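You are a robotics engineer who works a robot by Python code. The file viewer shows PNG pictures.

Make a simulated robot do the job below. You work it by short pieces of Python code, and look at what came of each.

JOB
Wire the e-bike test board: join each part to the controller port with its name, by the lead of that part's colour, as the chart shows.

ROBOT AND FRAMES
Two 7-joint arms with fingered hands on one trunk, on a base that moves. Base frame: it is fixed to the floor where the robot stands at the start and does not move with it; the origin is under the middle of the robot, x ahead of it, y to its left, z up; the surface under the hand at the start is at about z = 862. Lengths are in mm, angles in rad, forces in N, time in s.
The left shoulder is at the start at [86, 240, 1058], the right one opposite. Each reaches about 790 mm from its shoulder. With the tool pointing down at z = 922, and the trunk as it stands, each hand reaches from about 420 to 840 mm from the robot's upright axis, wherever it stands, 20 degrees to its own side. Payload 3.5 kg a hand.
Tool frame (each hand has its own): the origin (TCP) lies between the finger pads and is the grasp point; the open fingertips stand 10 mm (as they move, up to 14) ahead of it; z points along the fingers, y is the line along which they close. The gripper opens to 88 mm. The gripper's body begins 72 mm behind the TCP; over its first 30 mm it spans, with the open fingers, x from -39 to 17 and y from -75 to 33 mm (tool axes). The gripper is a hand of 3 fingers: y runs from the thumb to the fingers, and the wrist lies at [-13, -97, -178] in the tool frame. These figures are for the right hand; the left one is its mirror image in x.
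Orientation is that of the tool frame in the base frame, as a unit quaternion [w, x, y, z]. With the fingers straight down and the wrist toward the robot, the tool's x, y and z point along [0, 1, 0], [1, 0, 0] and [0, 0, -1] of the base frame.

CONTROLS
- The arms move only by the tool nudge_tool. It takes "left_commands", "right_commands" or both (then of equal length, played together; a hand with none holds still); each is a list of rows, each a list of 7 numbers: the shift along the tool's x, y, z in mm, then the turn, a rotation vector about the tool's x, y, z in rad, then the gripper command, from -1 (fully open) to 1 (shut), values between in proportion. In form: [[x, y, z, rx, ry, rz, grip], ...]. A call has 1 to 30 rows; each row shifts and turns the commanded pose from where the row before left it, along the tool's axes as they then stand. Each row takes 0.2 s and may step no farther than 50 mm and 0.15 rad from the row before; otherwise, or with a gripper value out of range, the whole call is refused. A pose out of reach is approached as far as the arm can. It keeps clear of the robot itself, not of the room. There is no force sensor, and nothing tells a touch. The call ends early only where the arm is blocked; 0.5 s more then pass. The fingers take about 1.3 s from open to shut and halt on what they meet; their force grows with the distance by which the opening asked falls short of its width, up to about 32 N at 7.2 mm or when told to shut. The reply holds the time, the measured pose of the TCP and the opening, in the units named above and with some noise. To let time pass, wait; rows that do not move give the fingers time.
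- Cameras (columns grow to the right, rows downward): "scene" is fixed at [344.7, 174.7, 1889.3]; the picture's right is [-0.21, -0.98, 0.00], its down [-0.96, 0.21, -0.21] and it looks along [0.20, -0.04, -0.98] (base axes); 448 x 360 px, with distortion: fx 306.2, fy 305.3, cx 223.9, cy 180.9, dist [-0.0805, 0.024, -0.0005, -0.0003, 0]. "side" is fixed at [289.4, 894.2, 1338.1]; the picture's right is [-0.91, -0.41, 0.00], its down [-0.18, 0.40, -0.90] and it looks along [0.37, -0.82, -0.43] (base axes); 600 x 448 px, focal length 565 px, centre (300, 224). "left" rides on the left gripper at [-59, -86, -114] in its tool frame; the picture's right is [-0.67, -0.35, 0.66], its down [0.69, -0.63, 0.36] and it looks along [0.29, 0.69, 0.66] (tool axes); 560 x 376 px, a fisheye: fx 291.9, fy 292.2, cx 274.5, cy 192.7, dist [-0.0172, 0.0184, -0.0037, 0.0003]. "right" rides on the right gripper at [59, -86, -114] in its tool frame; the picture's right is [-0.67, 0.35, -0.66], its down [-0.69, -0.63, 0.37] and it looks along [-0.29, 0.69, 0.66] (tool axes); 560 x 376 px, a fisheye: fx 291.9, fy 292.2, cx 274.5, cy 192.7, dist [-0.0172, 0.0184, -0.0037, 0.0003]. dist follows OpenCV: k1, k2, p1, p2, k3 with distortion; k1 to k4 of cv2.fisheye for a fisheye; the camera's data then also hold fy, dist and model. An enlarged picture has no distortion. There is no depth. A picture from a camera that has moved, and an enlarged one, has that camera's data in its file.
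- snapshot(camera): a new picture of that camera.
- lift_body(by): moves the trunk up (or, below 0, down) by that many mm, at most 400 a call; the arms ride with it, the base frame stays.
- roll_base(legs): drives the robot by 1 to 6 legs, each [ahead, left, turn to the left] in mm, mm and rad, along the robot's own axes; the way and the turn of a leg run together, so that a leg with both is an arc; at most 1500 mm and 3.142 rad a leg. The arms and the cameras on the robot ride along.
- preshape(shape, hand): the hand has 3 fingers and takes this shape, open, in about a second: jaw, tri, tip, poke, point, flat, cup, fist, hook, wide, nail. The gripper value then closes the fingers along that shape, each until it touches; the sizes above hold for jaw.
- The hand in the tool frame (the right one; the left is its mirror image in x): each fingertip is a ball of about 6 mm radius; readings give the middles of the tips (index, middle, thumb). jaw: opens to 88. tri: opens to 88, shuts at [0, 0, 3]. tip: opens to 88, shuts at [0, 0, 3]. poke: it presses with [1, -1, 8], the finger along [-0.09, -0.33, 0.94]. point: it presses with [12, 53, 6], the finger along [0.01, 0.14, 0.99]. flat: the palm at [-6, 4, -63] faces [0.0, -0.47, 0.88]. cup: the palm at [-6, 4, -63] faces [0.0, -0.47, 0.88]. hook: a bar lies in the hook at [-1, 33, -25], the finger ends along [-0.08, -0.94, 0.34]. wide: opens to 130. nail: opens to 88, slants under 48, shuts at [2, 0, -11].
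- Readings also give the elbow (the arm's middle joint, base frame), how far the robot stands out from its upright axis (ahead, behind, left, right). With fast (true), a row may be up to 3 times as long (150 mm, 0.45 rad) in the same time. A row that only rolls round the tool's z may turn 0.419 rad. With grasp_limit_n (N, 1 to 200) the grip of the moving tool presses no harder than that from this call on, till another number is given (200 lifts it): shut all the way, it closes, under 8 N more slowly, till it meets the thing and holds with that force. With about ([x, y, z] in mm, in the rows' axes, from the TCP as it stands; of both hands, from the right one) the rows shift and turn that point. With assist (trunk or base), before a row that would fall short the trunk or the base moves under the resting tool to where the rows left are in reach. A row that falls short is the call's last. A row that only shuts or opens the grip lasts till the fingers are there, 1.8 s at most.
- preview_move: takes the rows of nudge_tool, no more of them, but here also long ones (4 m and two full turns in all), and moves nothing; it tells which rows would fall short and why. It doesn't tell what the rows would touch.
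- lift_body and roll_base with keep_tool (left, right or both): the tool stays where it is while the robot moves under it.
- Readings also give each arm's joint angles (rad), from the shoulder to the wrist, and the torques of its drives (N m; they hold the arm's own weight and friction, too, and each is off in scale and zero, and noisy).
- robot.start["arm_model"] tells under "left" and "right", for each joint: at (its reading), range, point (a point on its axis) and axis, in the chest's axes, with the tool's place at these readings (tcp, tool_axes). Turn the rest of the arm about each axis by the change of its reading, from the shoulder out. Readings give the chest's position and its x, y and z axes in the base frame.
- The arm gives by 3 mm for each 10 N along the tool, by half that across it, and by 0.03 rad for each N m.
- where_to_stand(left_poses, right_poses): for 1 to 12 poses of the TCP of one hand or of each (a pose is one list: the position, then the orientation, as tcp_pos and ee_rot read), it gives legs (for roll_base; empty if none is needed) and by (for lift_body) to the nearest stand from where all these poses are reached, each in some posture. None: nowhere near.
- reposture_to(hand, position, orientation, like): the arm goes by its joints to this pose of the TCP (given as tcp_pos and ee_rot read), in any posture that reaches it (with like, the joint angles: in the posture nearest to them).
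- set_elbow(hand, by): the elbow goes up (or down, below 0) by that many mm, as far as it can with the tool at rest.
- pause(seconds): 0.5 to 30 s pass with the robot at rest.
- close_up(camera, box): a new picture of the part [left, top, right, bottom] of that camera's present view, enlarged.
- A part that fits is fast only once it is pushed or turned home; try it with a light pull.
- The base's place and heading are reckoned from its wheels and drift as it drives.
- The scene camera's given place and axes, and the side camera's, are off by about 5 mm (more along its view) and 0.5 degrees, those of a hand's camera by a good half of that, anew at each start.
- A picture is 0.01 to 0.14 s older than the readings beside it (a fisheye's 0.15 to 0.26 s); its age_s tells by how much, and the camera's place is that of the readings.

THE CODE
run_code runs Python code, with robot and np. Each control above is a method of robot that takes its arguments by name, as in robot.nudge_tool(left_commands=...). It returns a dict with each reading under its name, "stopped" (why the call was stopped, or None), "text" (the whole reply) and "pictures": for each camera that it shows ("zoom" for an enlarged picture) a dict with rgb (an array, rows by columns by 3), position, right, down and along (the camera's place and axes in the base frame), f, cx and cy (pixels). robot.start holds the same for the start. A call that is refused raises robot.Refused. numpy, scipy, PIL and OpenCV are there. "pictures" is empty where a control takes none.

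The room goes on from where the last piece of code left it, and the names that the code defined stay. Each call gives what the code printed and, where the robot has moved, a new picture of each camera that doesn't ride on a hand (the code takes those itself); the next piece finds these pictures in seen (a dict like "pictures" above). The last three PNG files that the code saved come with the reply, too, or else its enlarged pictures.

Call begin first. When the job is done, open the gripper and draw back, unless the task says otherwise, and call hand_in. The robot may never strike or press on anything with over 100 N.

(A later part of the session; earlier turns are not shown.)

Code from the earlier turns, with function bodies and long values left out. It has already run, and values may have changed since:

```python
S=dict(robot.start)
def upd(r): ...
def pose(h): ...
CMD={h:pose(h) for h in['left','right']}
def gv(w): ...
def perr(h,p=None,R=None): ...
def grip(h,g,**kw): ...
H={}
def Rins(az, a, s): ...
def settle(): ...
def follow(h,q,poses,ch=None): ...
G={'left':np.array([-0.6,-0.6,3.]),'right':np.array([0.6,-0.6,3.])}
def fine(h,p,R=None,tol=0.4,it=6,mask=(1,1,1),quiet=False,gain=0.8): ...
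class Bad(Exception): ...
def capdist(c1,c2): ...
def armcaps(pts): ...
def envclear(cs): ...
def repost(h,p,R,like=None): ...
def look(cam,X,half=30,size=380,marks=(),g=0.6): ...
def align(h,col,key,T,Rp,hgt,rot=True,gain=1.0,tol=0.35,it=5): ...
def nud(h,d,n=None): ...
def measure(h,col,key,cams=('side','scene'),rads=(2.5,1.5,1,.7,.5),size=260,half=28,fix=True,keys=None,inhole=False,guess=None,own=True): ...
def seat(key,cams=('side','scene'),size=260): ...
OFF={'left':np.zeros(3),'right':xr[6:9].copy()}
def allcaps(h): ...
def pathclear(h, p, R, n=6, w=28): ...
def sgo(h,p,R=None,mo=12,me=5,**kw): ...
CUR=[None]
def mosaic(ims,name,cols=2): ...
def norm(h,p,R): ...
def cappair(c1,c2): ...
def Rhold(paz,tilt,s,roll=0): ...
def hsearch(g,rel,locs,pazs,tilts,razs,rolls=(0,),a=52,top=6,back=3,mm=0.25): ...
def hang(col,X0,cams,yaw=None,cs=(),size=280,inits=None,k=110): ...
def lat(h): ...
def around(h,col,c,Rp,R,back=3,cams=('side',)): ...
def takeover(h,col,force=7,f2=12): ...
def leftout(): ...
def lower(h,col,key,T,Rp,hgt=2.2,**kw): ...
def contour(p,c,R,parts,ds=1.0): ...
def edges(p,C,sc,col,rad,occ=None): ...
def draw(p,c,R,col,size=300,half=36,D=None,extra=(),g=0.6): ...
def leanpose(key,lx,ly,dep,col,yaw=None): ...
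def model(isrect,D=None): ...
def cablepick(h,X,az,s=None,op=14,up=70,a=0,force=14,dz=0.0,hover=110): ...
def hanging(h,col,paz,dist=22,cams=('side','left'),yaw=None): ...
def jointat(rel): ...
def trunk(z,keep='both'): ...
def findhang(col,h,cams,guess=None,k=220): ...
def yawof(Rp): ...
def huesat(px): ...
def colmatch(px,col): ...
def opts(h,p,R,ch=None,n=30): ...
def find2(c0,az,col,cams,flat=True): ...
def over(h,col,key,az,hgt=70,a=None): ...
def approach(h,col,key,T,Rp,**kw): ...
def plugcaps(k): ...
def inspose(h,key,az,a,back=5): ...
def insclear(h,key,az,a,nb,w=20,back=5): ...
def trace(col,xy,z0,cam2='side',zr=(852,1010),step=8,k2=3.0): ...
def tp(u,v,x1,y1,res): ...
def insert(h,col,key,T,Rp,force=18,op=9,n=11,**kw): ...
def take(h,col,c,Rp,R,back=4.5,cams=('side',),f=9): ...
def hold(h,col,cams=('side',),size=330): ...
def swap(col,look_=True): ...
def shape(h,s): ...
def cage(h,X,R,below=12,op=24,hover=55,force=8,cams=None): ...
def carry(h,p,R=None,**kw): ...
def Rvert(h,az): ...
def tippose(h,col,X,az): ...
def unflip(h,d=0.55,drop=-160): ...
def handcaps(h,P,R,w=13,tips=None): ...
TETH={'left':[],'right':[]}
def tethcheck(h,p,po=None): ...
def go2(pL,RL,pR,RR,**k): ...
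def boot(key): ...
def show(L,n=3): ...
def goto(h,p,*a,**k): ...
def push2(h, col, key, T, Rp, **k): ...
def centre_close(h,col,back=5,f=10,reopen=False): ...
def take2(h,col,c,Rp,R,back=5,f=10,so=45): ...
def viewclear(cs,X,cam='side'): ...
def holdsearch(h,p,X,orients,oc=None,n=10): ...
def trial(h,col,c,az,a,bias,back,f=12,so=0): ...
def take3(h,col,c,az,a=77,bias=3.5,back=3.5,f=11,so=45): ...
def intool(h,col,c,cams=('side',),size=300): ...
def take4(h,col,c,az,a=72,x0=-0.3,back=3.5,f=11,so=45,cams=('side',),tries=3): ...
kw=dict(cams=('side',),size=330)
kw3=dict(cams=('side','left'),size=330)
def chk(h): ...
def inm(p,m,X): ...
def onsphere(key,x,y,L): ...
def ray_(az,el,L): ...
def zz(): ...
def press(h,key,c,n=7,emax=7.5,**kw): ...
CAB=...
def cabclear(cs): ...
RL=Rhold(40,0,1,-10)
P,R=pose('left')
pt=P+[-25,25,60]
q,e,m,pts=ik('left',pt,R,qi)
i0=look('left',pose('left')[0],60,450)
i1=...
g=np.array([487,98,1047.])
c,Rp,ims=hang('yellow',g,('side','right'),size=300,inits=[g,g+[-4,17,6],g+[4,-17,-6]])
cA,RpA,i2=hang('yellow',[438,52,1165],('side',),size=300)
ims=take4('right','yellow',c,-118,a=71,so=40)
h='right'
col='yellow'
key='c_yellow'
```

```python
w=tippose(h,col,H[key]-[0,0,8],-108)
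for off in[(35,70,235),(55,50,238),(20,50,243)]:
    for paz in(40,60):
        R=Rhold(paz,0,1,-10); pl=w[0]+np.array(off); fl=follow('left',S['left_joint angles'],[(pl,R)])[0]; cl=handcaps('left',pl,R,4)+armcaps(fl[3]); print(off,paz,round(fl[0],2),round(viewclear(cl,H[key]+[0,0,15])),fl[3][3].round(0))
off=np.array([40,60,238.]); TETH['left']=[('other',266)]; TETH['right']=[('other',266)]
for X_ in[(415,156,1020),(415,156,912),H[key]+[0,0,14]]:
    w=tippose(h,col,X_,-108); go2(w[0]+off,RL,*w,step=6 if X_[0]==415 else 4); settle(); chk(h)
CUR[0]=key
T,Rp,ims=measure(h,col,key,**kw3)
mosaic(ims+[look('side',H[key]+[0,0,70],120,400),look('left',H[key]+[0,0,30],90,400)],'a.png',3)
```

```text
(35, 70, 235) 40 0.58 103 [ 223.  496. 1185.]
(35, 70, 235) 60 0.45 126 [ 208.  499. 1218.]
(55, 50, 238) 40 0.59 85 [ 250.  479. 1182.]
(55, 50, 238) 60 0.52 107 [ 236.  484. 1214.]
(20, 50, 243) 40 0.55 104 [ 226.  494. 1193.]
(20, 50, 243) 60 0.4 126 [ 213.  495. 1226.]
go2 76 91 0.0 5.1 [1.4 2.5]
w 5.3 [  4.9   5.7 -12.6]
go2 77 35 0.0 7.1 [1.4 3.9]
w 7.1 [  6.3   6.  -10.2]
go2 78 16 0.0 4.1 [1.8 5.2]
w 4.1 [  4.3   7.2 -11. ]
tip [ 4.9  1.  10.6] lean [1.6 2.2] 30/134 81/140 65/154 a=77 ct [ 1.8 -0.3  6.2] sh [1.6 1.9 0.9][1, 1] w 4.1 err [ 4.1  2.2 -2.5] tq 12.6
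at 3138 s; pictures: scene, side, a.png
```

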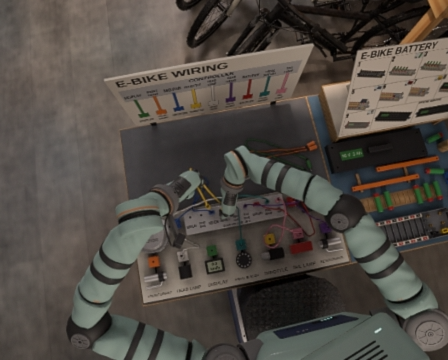

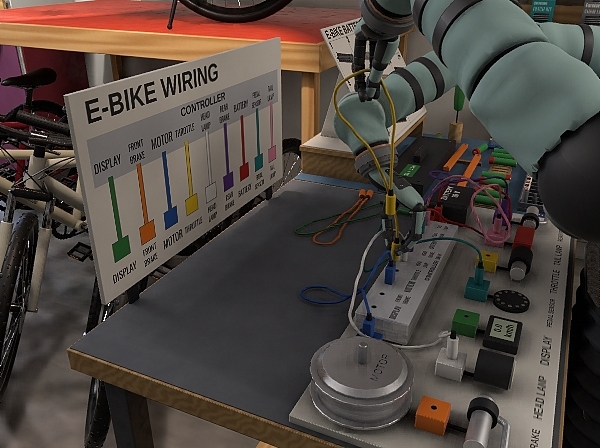

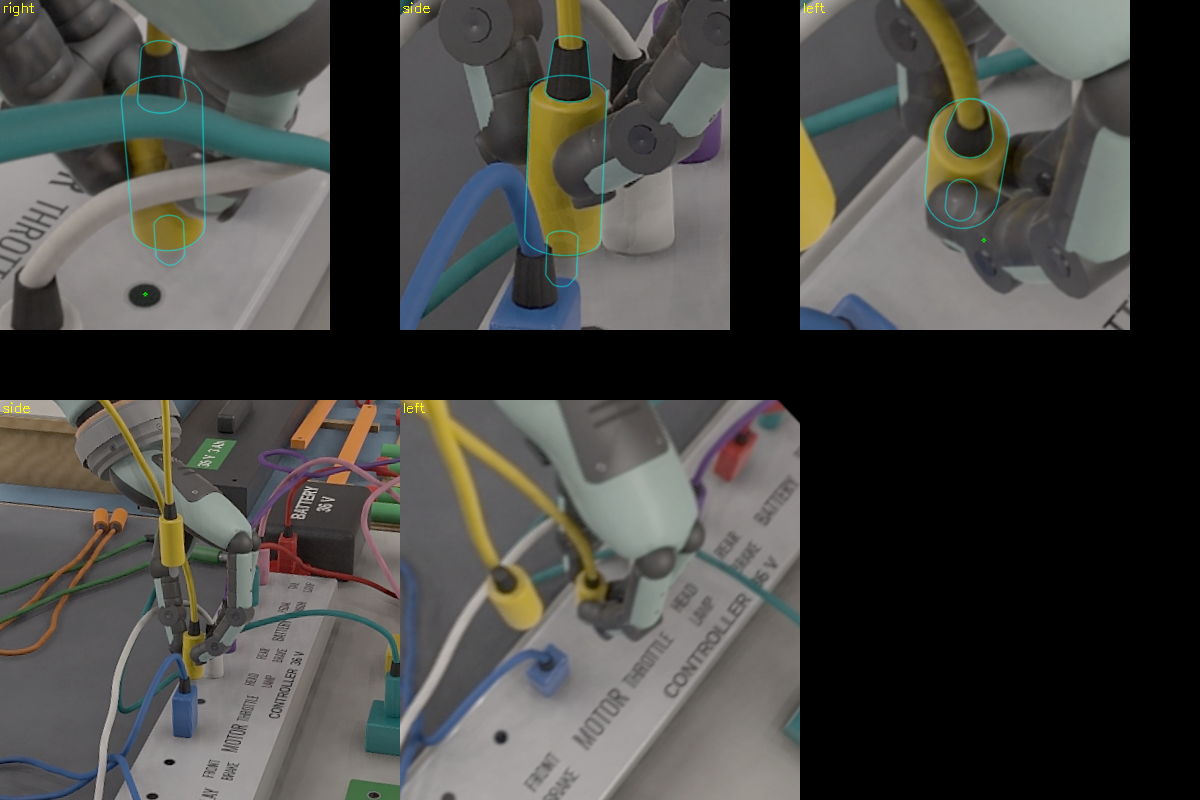

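```python
goto('left',CMD['left'][0]+[-3,0,-16],step=4,quiet=True)
align(h,col,key,T,Rp,6); T,Rp,i2=measure(h,col,key,**kw3); chk(h)
T,Rp=lower(h,col,key,T,Rp,**kw3); T,Rp,i3=measure(h,col,key,**kw3); chk(h)
X=H[key]+[0,0,3]
mosaic(i3+zz(),'a.png',5)
P,R=pose(h); print(pathclear(h,P-32*R[:,2]+[0,0,48],R))
```

```text
tip [-0.1  0.8  5.3] lean [-0.4  1.6] 27/133 95/140 63/154 a=78 ct [ 0.1 -0.5  5.4] sh [ 2.1  0.9 -0.2][1, 1] w 4.1 err [ 2.7  1.9 -2.7] tq 12.5
w 4.1 [  4.3   7.2 -11. ]
tip [-0.  -0.8  2.7] lean [0.1 0.6] 30/135 86/141 68/153 a=78 ct [ 1.4 -0.1  7.2] sh [1.4 1.6 0.9][0, 1] w 4.1 err [ 3.9  1.3 -1.4] tq 12.2
tip [-0.  -0.7  2.7] lean [0.1 0.6] 30/135 86/141 70/153 a=78 ct [ 1.4 -0.1  7.2] sh [1.4 1.6 1. ][0, 1] w 4.1 err [ 3.9  1.3 -1.4] tq 12.2
w 4.1 [  4.3   7.2 -11. ]
(38.2, 19.1)
at 3146 s; pictures: scene, side, a.png
```

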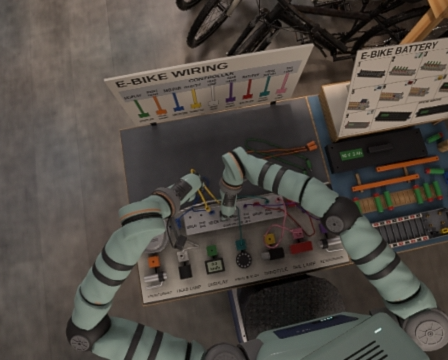

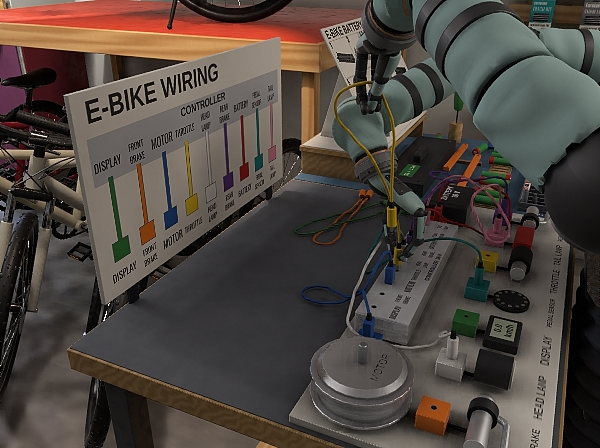

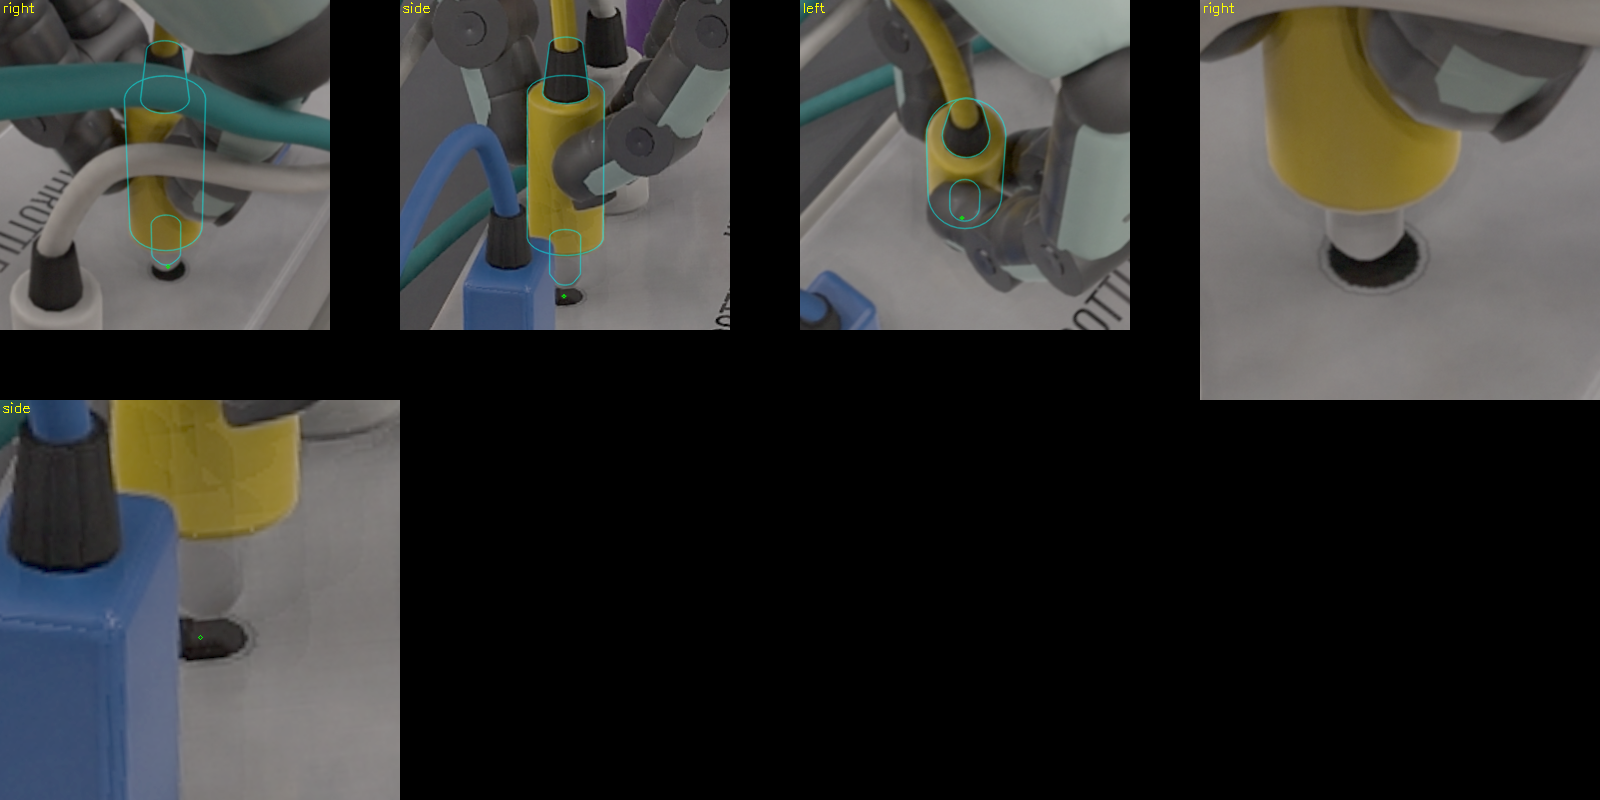

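```python
TETH['right']=[]; nud(h,[0.2,0.4,0]); T=T+[0.2,0.4,0]
ok,T,Rp,ims=insert(h,col,key,T,Rp,force=12,**kw3)
mosaic(ims,'a.png',3)
```

```text
tip [0.1 0.3 0.4] lean [-0.2  1.6] 30/133 85/140 73/154 a=78 ct [-1.2 -0.3  5. ] sh [ 1.   0.2 -0.2][0, 1] w 3.6 err [ 3.5  0.7 -1.7] tq 12.1
tip [ 0.1  0.2 -1.3] lean [-0.2  1.7] 30/133 84/140 76/154 a=79 ct [-0.4 -1.1  7.3] sh [0.5 0.6 0.9][1, 1] w 3.6 err [3.6 1.  0.1] tq 11.0
tip [ 0.1  0.1 -2.5] lean [-1.1  0.1] 24/134 76/141 65/155 a=77 ct [ 0.7 -0.4  6. ] sh [1.1 1.3 1.2][] w 3.6 err [ 4.3  1.2 -0.2] tq 10.6
tip [ 0.1  0.1 -3.3] lean [0.3 0.5] 25/133 77/140 70/155 a=78 ct [-0.2 -0.3  5.6] sh [1.8 0.6 0.1][] w 3.7 err [3.2 0.7 1.9] tq 9.8
tip [ 0.  -0.1 -4.2] lean [ 1.4 -0.7] 20/135 76/138 65/155 a=77 ct [ 0.1 -1.4  3.8] sh [ 1.7  0.4 -0. ][] w 3.9 err [1.8 1.8 1.8] tq 8.8
tip [-0.   0.  -7.9] lean [0.4 0.2] 9/133 67/141 64/156 a=77 ct [-1.5 -0.1  5.2] sh [ 1.8  0.4 -0.1][] w 3.9 err [ 2.3 -0.6  1.3] tq 9.7
grip or fit doubtful [[7.8, 4.0, 2.5], [-7.6, 6.1, 4.0], [0.1, -11.0, 1.1]]
depth 7.9 of 8.5
pull test: tip [-0.1  0.1 -8.1] lean [-1.2  0.3] 14/135 67/142 53/155 a=77 ct [1.4 0.1 7.4] sh [1.3 0.6 0.4][] w 3.8 err [ 4.4  1.8 -3.1] tq 13.9
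ok True ['c_white', 'c_blue', 'p_blue', 'p_white', 'c_red', 'p_red', 'c_teal', 'p_teal', 'c_purple', 'p_purple', 'c_pink', 'p_pink', 'c_yellow']
at 3166 s; pictures: scene, side, a.png
```

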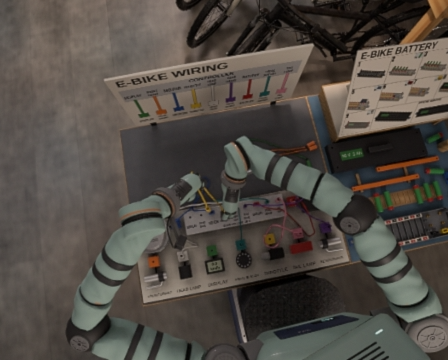

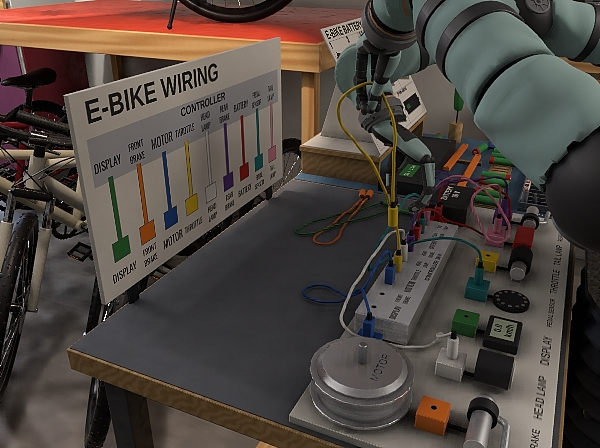

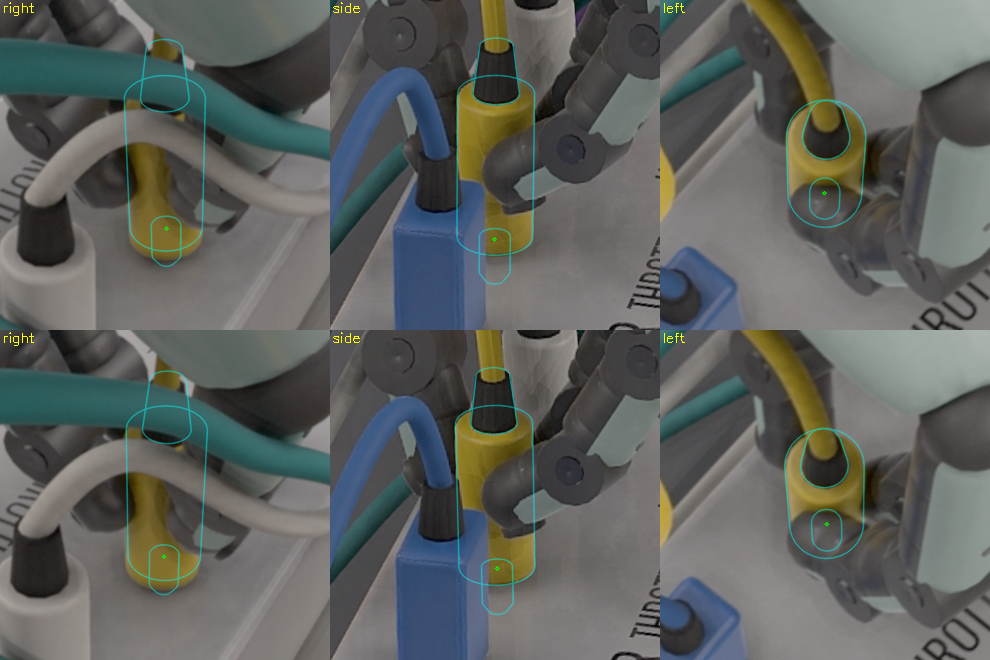

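```python
CUR[0]=None; by=boot('c_yellow'); TETH['left']=[(by,250)]
print(sgo('right',CMD['right'][0]+[-25,-15,50],step=10)); settle()
ims=[]
for k in('c_yellow','c_white','c_blue','c_teal'): ims+=seat(k,cams=('side','right'),size=230)
mosaic(ims,'a.png',8)
```

```text
(32.9, 59.6)
c_yellow shoulder-hole [-0.02  0.01  0.72] lean [ 1.  -0.9] ['86/138', '79/140']
c_white shoulder-hole [ 0.11 -0.02  0.17] lean [-3.1  0. ] ['73/140', '57/147']
c_blue shoulder-hole [-0.04  0.01  0.26] lean [-0.  -1.5] ['94/143', '39/166']
c_teal shoulder-hole [ 0.19 -0.05  0.24] lean [ 0.6 -0.7] ['56/142', '56/221']
at 3168 s; pictures: scene, side, a.png
```

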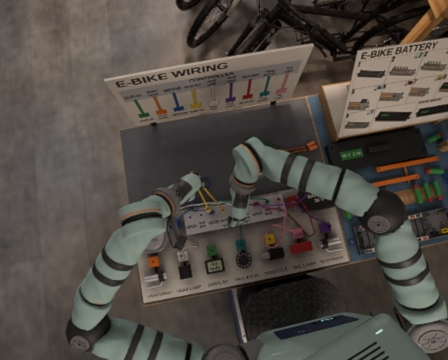

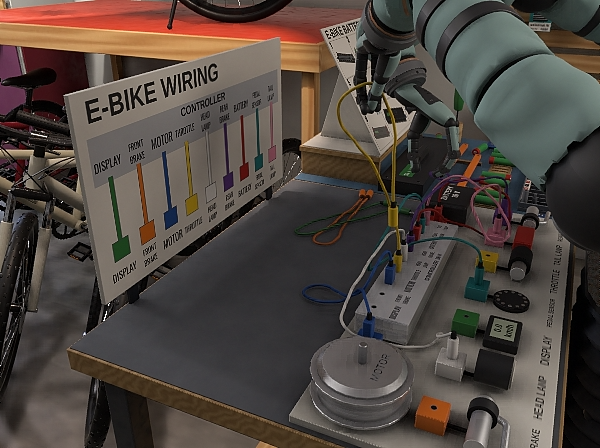

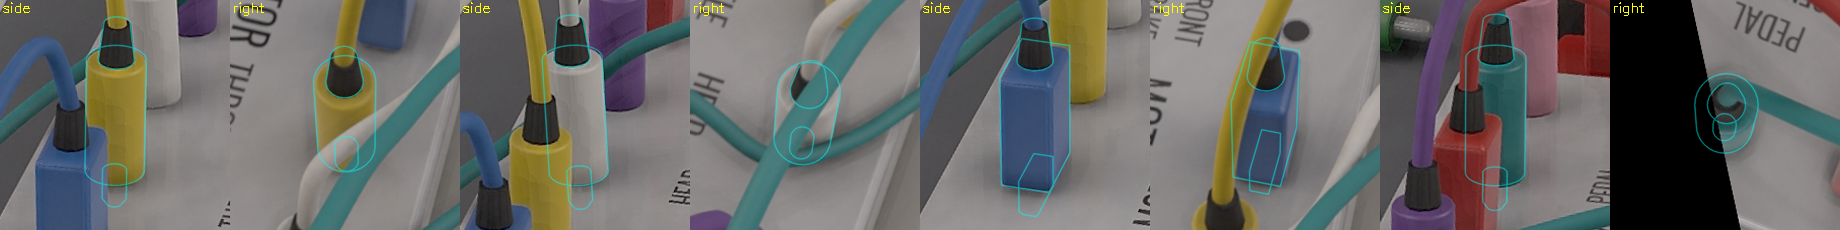

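```python
c=H[key]+[0,0,14.5]; R=Rins(-108,74,1); tg=c+[0,0,3.5]-R@G[h]-OFF[h]; sh=R[:,1]*7; print(sh)
grip(h,gv(24)); print(sgo(h,tg-R[:,2]*100+sh,R,step=10,mo=8)); goto(h,tg-R[:,2]*60+sh,R,step=6,quiet=True); fine(h,tg-R[:,2]*60+sh,tol=1,it=2,quiet=True); i0=look(h,c+[0,0,30],45,380)
goto(h,CMD[h][0]+R[:,2]*32,R,step=4,quiet=True,contact=True); settle(); i1=look(h,c+[0,0,20],45,380)
goto(h,CMD[h][0]+R[:,2]*6-sh,R,step=3,quiet=True,contact=True); goto(h,CMD[h][0]+R[:,2]*22,R,step=4,quiet=True,contact=True); fine(h,tg,tol=0.7,it=3,quiet=True); settle()
c2,Rp,ct,q,ims=intool(h,col,c,cams=('side','left'),size=380)
mosaic([i0,i1]+ims,'a.png',5)
```

```text
[-6.66  2.16  0.  ]
(37.9, 61.4)
Traceback (most recent call last):
  File "code384", line 2, in <module>
    grip(h,gv(24)); print(sgo(h,tg-R[:,2]*100+sh,R,step=10,mo=8)); goto(h,tg-R[:,2]*60+sh,R,step=6,quiet=True); fine(h,tg-R[:,2]*60+sh,tol=1,it=2,quiet=True); i0=look(h,c+[0,0,30],45,380)
                                                                                                                ~~~~^^^^^^^^^^^^^^^^^^^^^^^^^^^^^^^^^^^^^^^^^
  File "code19", line 9, in fine
    goto(h,c,R,quiet=True)
    ~~~~^^^^^^^^^^^^^^^^^^
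  File "code240", line 3, in goto
    try: return goto0(h,p,*a,**k)
                ~~~~~^^^^^^^^^^^^
  File "code20", line 19, in goto
    if not contact and (np.linalg.norm(e)>5 or np.linalg.norm(w)>0.03): raise Bad('big error %s %s'%(e,np.degrees(w)))
                                                                        ^^^^^^^^^^^^^^^^^^^^^^^^^^^^^^^^^^^^^^^^^^^^^^
Bad: big error [ 5.25  2.16 -2.  ] [-0.21 -0.05 -0.08]
at 3175 s; pictures: scene, side
```

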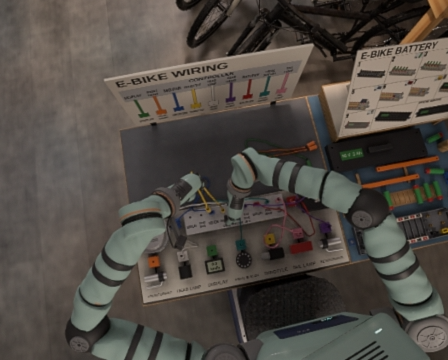

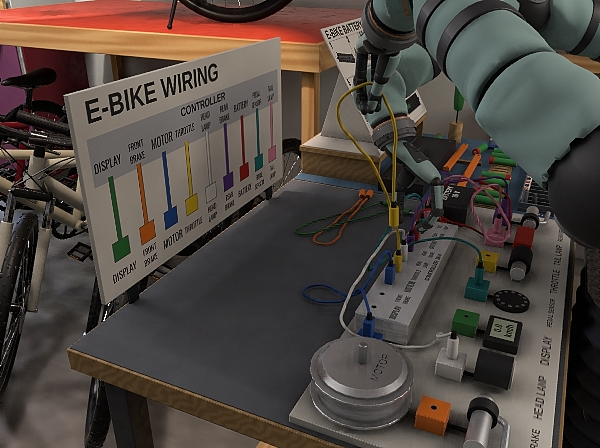

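```python
def fine2(h,p,tol=0.7,it=3):
    for i in range(it):
        settle(); e=np.array(p)-pose(h)[0]
        if np.linalg.norm(e)<tol: break
        if np.linalg.norm(e)>10: raise Bad('far off %s'%e)
        nud(h,e*0.9)
    return (pose(h)[0]-p).round(1)
print(pose(h)[0],tg-R[:,2]*60+sh,perr(h),S['right_joint angles'],S['right_joint torques'],S['right_elbow'])
mosaic([look(h,c+[0,0,30],50,450),look('side',c+[0,0,50],70,450),look('left',c+[0,0,40],60,450)],'a.png',3)
```

```text
[442.9 136.4 973.9] [441.9  136.45 975.05] (array([ 5.25,  2.26, -2.1 ]), array([-0., -0., -0.])) [2.126, 0.211, -2.04, 1.044, -0.438, 1.431, 0.471] [12.08, 6.24, 2.76, -4.37, 0.43, 0.18, -0.05] [346.8, -137.8, 1254.3]
at 3175 s; pictures: a.png
```

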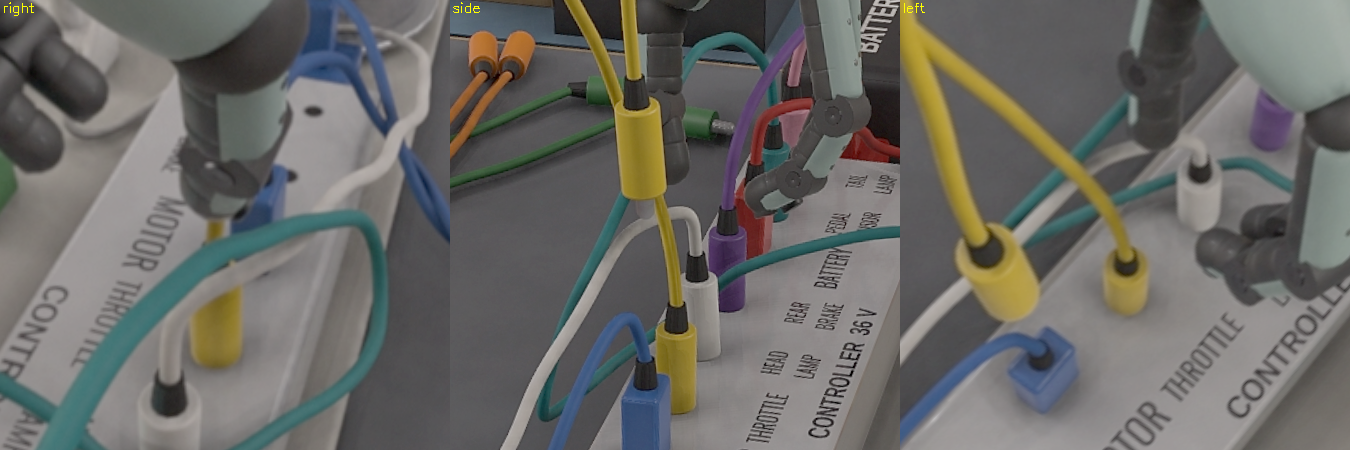

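```python
def mv(h,d,step=3): goto(h,CMD[h][0]+np.array(d,float),step=step,quiet=True,contact=True); settle()
mv(h,[-5,6,0]); mv(h,R[:,2]*30); i1=look(h,c+[0,0,20],45,380)
mv(h,tg-R[:,2]*26-pose(h)[0]); mv(h,R[:,2]*26); print(fine2(h,tg))
c2,Rp,ct,q,ims=intool(h,col,c,cams=('side','left'),size=380)
mosaic([i1]+ims,'a.png',5)
```

```text
[-1.7 -1.2  0.5]
hang [454.1 153.  911.7] lean [-0.2 -0.5] yaw 180.0 ['44/139', '46/154', '13/134'] [array([ 0.2, -0.3,  0.1]), array([ 0.1, -0.2, -0.2])]
 in tool [-1.2  0.2  7.3] at tips [-2.5  0.2  3. ]
at 3189 s; pictures: scene, side, a.png
```

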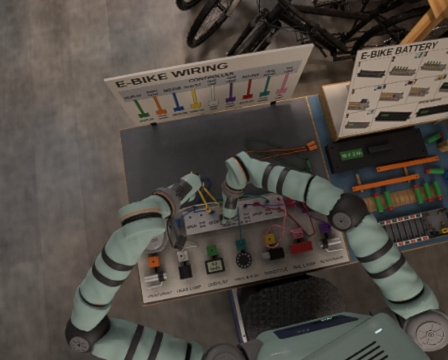

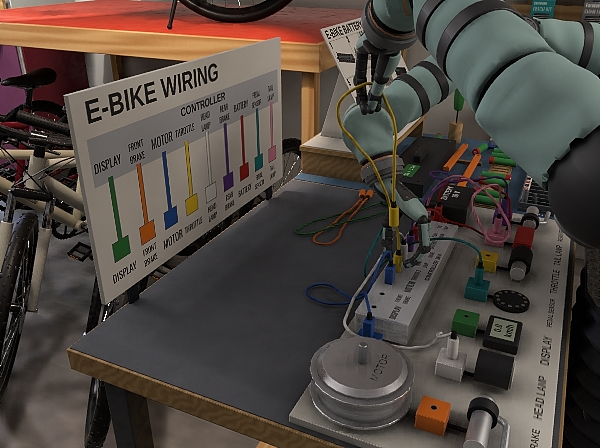

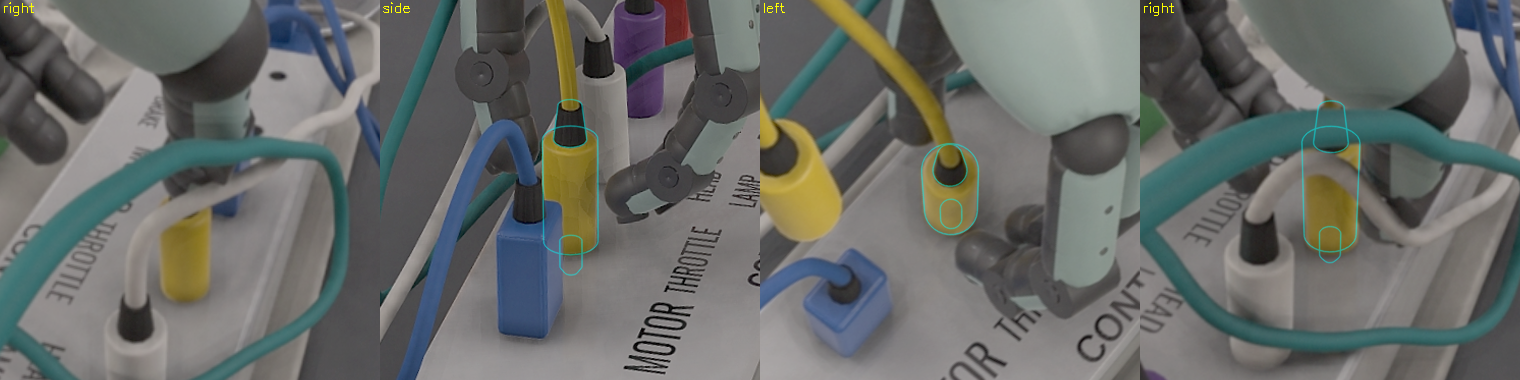

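```python
d=R@np.array([-1.5,0,0]); d[2]=0; nud(h,d)
ims=press(h,key,c,**kw3); mosaic(ims,'a.png',6)
```

```text
w 2.5 [ 7.1  9.8 -9.5]
tip [ 0.2 -0.3 -7.9] lean [ 2.7 -2.6] 14/137 65/136 54/154 a=73 ct [-1.8  1.8  6.5] sh [ 1.7 -0.7 -1.7][] w 2.5 err [ 3.4  1.4 -1.8] tq 12.1
tip [ 0.2 -0.2 -7.9] lean [ 2.5 -1.5] 9/136 68/137 59/155 a=74 ct [-1.4  1.5  7.1] sh [ 1.3 -0.2 -0.9][] w 2.4 err [ 2.7  1.9 -0.5] tq 11.4
w 2.4 [ 7.1  9.8 -9.5]
tip [ 0.1  0.  -8. ] lean [1.2 0.1] 9/135 68/139 59/154 a=75 ct [-2.   3.2  5.2] sh [ 2.  -0.8 -2. ][] w 2.4 err [3.1 2.1 0. ] tq 10.4
w 2.4 [ 7.1  9.8 -9.5]
tip [-0.1  0.2 -8.6] lean [-0.1  1.8] 9/132 72/141 66/155 a=76 ct [-2.8  4.4  3.7] sh [ 2.8 -1.5 -3.3][] w 2.7 err [3.1 1.6 0.5] tq 10.5
w 2.7 [ 7.1  9.8 -9.5]
tip [ 0.   0.2 -8.5] lean [0.1 0.2] 7/135 68/140 69/156 a=74 ct [-2.6  3.3  3.9] sh [ 1.9 -1.2 -2.3][] w 2.7 err [3.2 1.6 1.5] tq 9.1
w 2.7 [ 7.2  9.8 -9.5]
at 3199 s; pictures: scene, side, a.png
```

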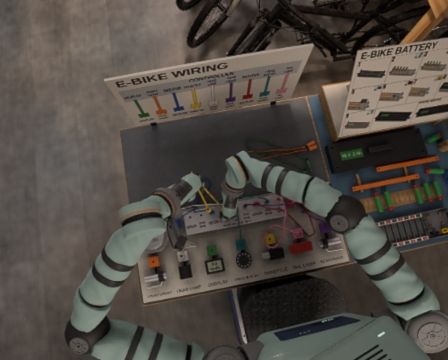

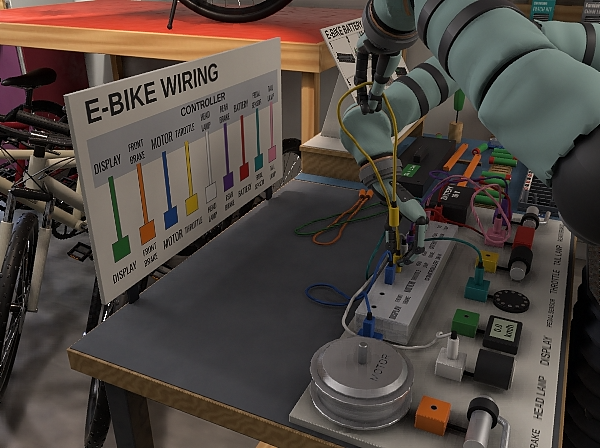

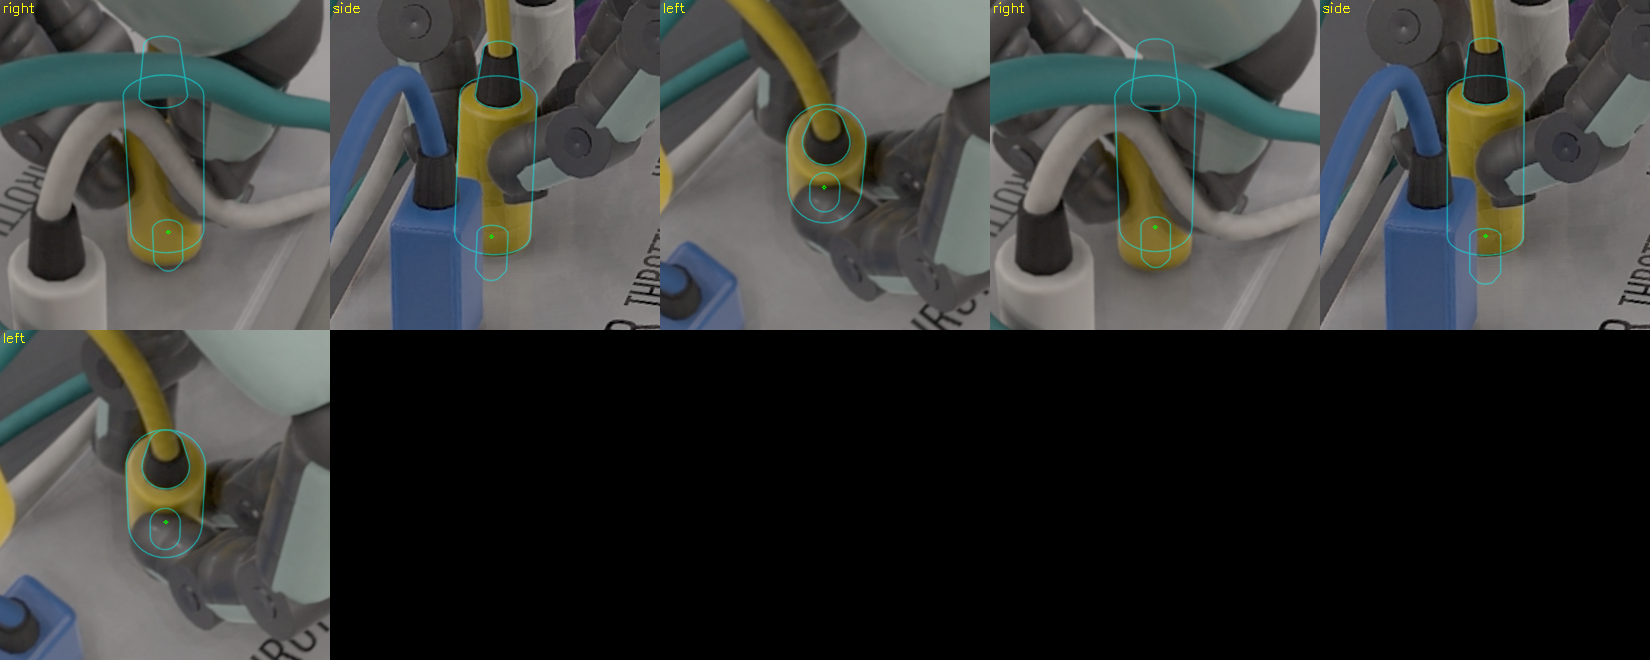

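```python
grip(h,gv(22)); settle(); RR=pose(h)[1]; mv(h,-26*RR[:,2]); mv(h,-30*RR[:,2]+[-6,3,5],5); mv(h,[-25,-20,70],10); CUR[0]=None
for k in('c_yellow','c_white'): seat(k,cams=('side','right'),size=230)
print(sgo('right',[360,10,1075],Rins(-118,69,1),step=15)); grip('right',gv(26))
trunk(1225)
print(sgo('left',[428,130,1179],RL,step=6)); upd(robot.pause(seconds=3))
g=np.array([390,117,1028.])
c,Rp,ims=hang('yellow',g,('side','right'),size=300,inits=[g,g+[-2,15,6],g+[2,-15,-6]])
Rr=Rins(-118,69,1); fr=follow('right',S['right_joint angles'],[(c+[0,0,4],Rr)])[0]; cr=handcaps('right',c+[0,0,4],Rr,26)+armcaps(fr[3]); print(round(fr[0],2),round(capdist(allcaps('left'),cr)),cabclear(cr),pose('left')[0]-c)
mosaic(ims+[look('side',[420,130,1050],160,500)],'a.png',3)
```

```text
c_yellow shoulder-hole [ 0.05  0.03 -0.88] lean [-0.6  2.9] ['87/142', '73/134']
c_white shoulder-hole [-0.01 -0.03  0.47] lean [-1.7  0.5] ['85/141', '61/145']
(79.0, 104.7)
trunk z 1223.1
(99.1, 206.5)
hang [ 387.4  102.2 1024.9] lean [-4.1  0.8] yaw 179.8 ['141/149', '11/147'] [array([-3.2,  0.3,  0.6])]
0.51 24 {'purple': 65, 'teal': 65, 'red': 141, 'pink': 89, 'tealx': 65, 'white': 85, 'blue': 132} [ 39.23  28.14 155.62]
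at 3224 s; pictures: scene, side, a.png
```

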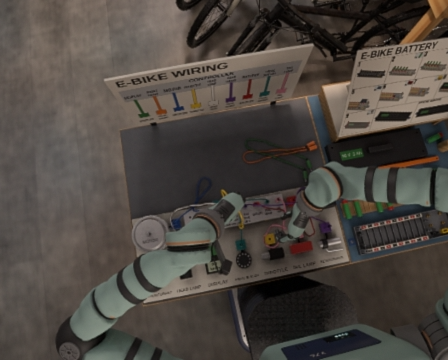

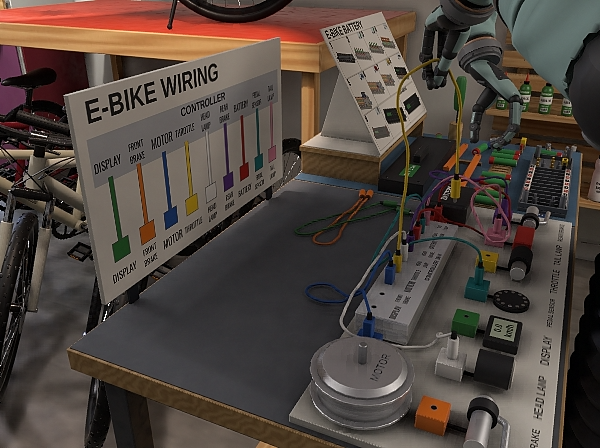

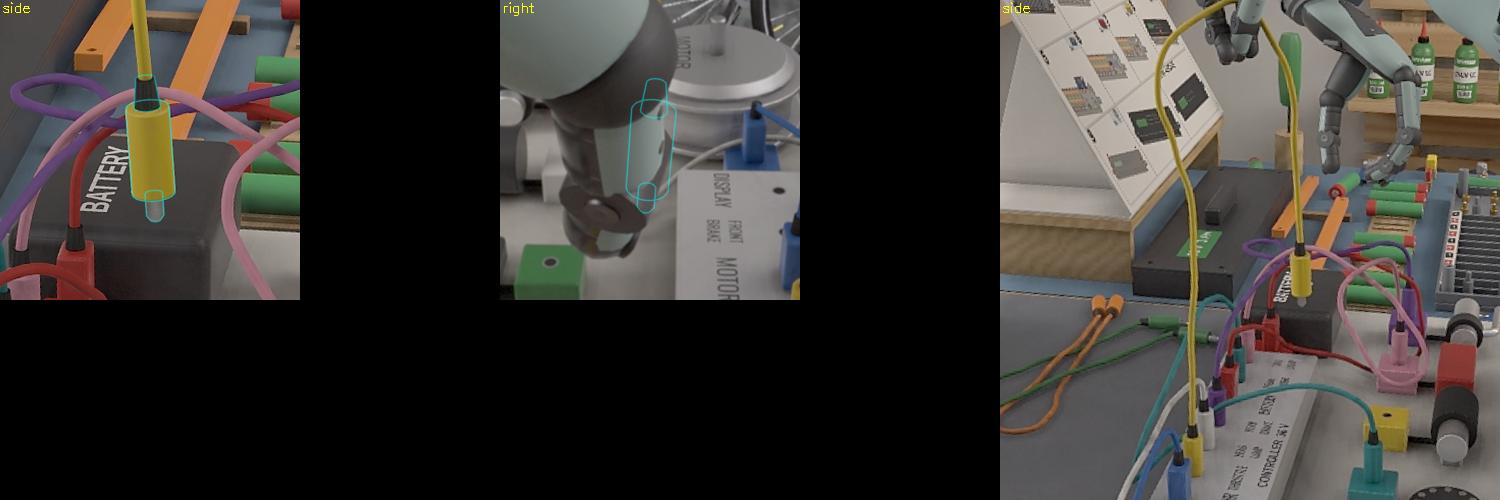

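```python
zt=Rr[:,2]*[1,1,0]; zt/=np.linalg.norm(zt); c=np.array([386.,110,1027.])
print(sgo('right',c+[0,0,4]-zt*32,Rr,step=10)); upd(robot.pause(seconds=1.5))
c,Rp,ct,q,i0=intool('right','yellow',c)
ims=take4('right','yellow',c,-118,a=69,so=0)
mosaic(i0+ims,'a.png',6); print(S['right_joint angles'],np.linalg.norm(pose('left')[0]-pose('right')[0]))
```

```text
(44.7, 88.0)
hang [ 389.2  112.8 1028.9] lean [-2.6 -1.3] yaw 0.0 ['136/146', '0/149'] [array([0., 0., 0.])]
 in tool [-31.   -1.9  16.3] at tips [-36.8  -2.3   3. ]
hang [ 388.5  117.7 1030.8] lean [-2.5 -2.4] yaw 179.8 ['129/147', '72/139'] [array([-0.2,  0.4,  0.6])]
 in tool [-2.9  3.8  5.7] at tips [-4.1  3.8  3. ]
hang [ 388.5  117.2 1030.7] lean [-2.5 -2.5] yaw 0.1 ['133/147', '62/139'] [array([0.6, 0.6, 0.7])]
 in tool [ 0.3 -0.2  4.4] at tips [-0.4 -0.3  3. ]
x0 -0.3 y [  8.4   8.5 -10.7] w 7.6
hold [ 386.   117.2 1030.5] a=68 side=-1 lat [-1.8  1.9  1.7] tips along [ 1.6 -2.8] radial [ 8.6 13.3] opp 139 w 7.6 ['65/138', '92/147'] sh [1.9 1.4 0.6]
[2.072, 0.387, -2.033, 1.487, -0.239, 0.915, 0.642] 152.22447240834833
at 3239 s; pictures: scene, side, a.png
```

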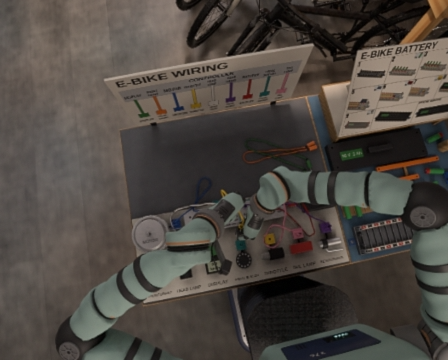

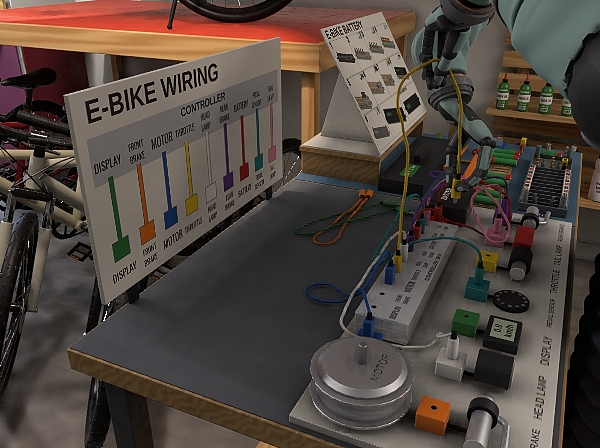

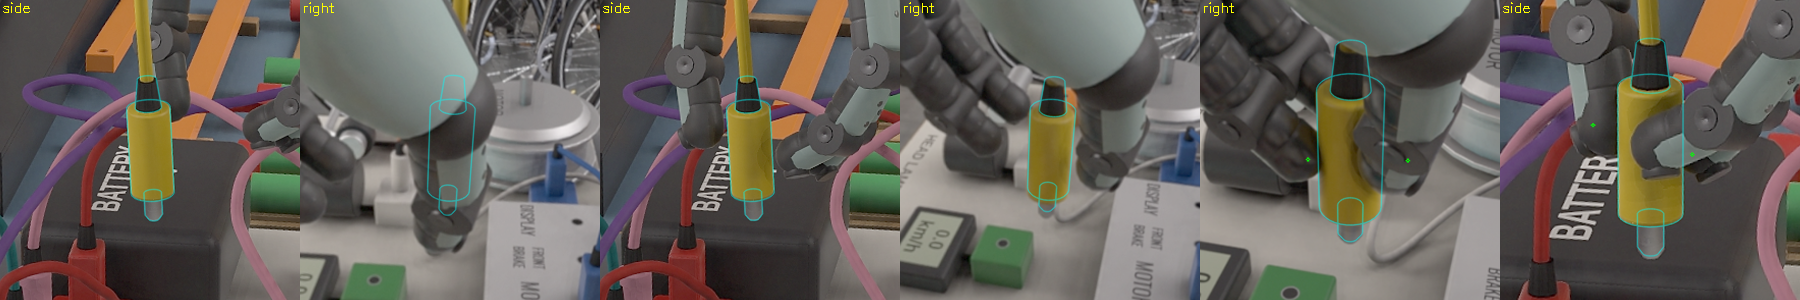

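```python
key='p_yellow'; print(H[key]); TETH['left']=[(by,251),('other',154)]; TETH['right']=[('other',154)]
off=np.array([55,50,112.]); RL2=Rhold(30,0,1,-10)
w=tippose(h,col,H[key]-[0,0,8],-110); fl=follow('left',S['left_joint angles'],[(w[0]+off,RL2)])[0]; cl=handcaps('left',w[0]+off,RL2,4)+armcaps(fl[3]); print(round(fl[0],2),round(viewclear(cl,w[0])),cabclear(cl))
for X_ in[(345,85,1000),(334,76,904),H[key]+[0,0,16]]:
    w=tippose(h,col,X_,-110); go2(w[0]+off,RL2,*w,step=6 if X_[2]>902 else 4); settle(); chk(h)
CUR[0]=key
T,Rp,ims=measure(h,col,key,**kw)
mosaic(ims+[look('side',[390,70,960],130,500),look('left',[400,80,930],130,500)],'a.png',4); print(S['left_joint angles'])
```

```text
[334.2   24.2  884.96]
0.23 20 {'purple': 48, 'teal': 61, 'red': 153, 'pink': 60, 'tealx': 60, 'white': 91, 'blue': 142}
go2 10 82 0.0 6.7 [1.5 2.1]
w 6.7 [  9.6   8.5 -10.7]
go2 27 23 0.0 5.1 [2.7 2.2]
w 5.1 [  8.3   8.5 -10.5]
go2 26 20 0.0 4.2 [2.5 1.3]
w 4.2 [ 9.5  8.3 -9.6]
tip [-0.8  4.  15.4] lean [1.2 7.3] 41/132 124/152 a=75 ct [1.  1.  6.3] sh [0.1 1.2 1.1][1] w 4.2 err [-1.4  0.3  0.4] tq 11.0
[0.963, 1.063, -0.862, 2.297, 1.422, -1.107, 0.679]
at 3250 s; pictures: scene, side, a.png
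```

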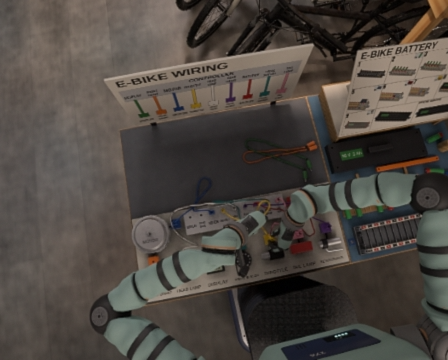

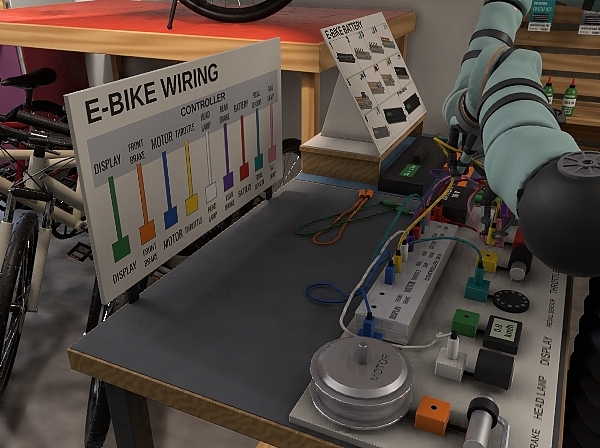

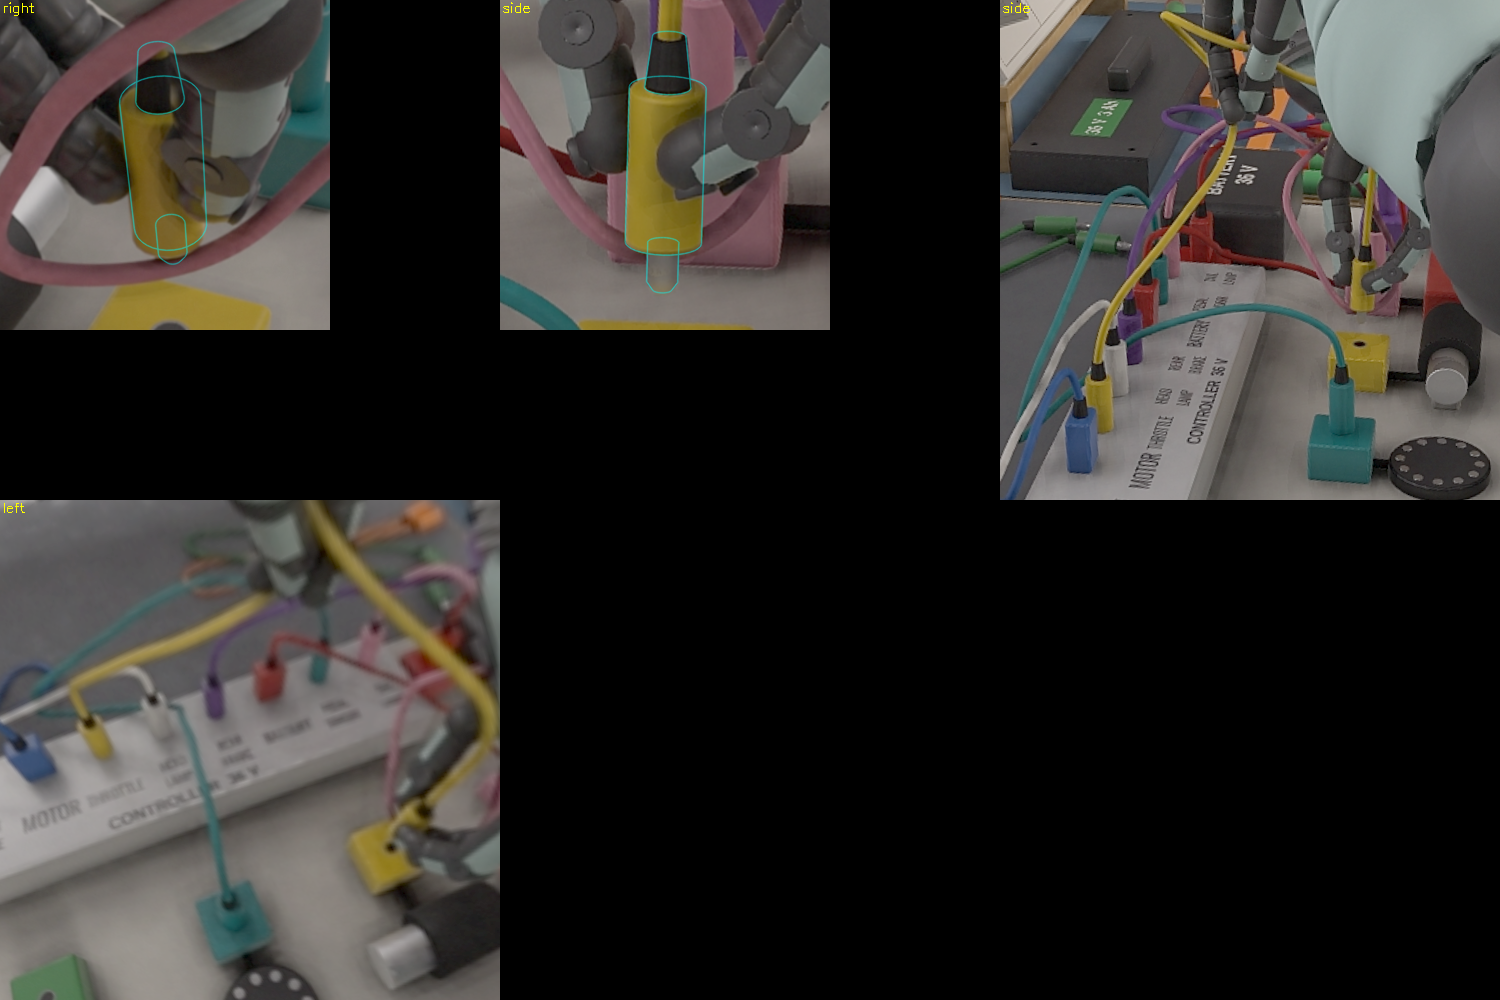

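```python
T,Rp,i1=measure(h,col,key,**kw3)
goto('left',CMD['left'][0]+[0,0,-6],step=4,quiet=True)
align(h,col,key,T,Rp,7); goto('left',CMD['left'][0]+[0,2,-10],step=4,quiet=True); T,Rp,i2=measure(h,col,key,**kw3); chk(h)
print(capdist(allcaps('left'),allcaps('right')))
X=H[key]+[0,0,3]
mosaic(i1+i2,'a.png',3); mosaic(zz()+[look('left',X,14,400)],'b.png',3)
```

```text
tip [-0.8  3.8 15.3] lean [1.  7.1] 46/132 122/151 82/144 a=75 ct [1.1 1.  6.2] sh [0.2 1.1 1. ][1, 0] w 4.2 err [-1.4  0.3  0.4] tq 11.0
tip [ 0.7 -0.2  7.2] lean [ 0.3 -0.5] 23/132 113/148 67/138 a=75 ct [1.2 0.6 6.6] sh [0.3 1.  0.7][1, 0] w 4.1 err [-2.6 -0.4  0.3] tq 11.3
w 4.1 [ 9.5  8.3 -9.6]
10.426371060858699
at 3256 s; pictures: scene, side, a.png, b.png
```

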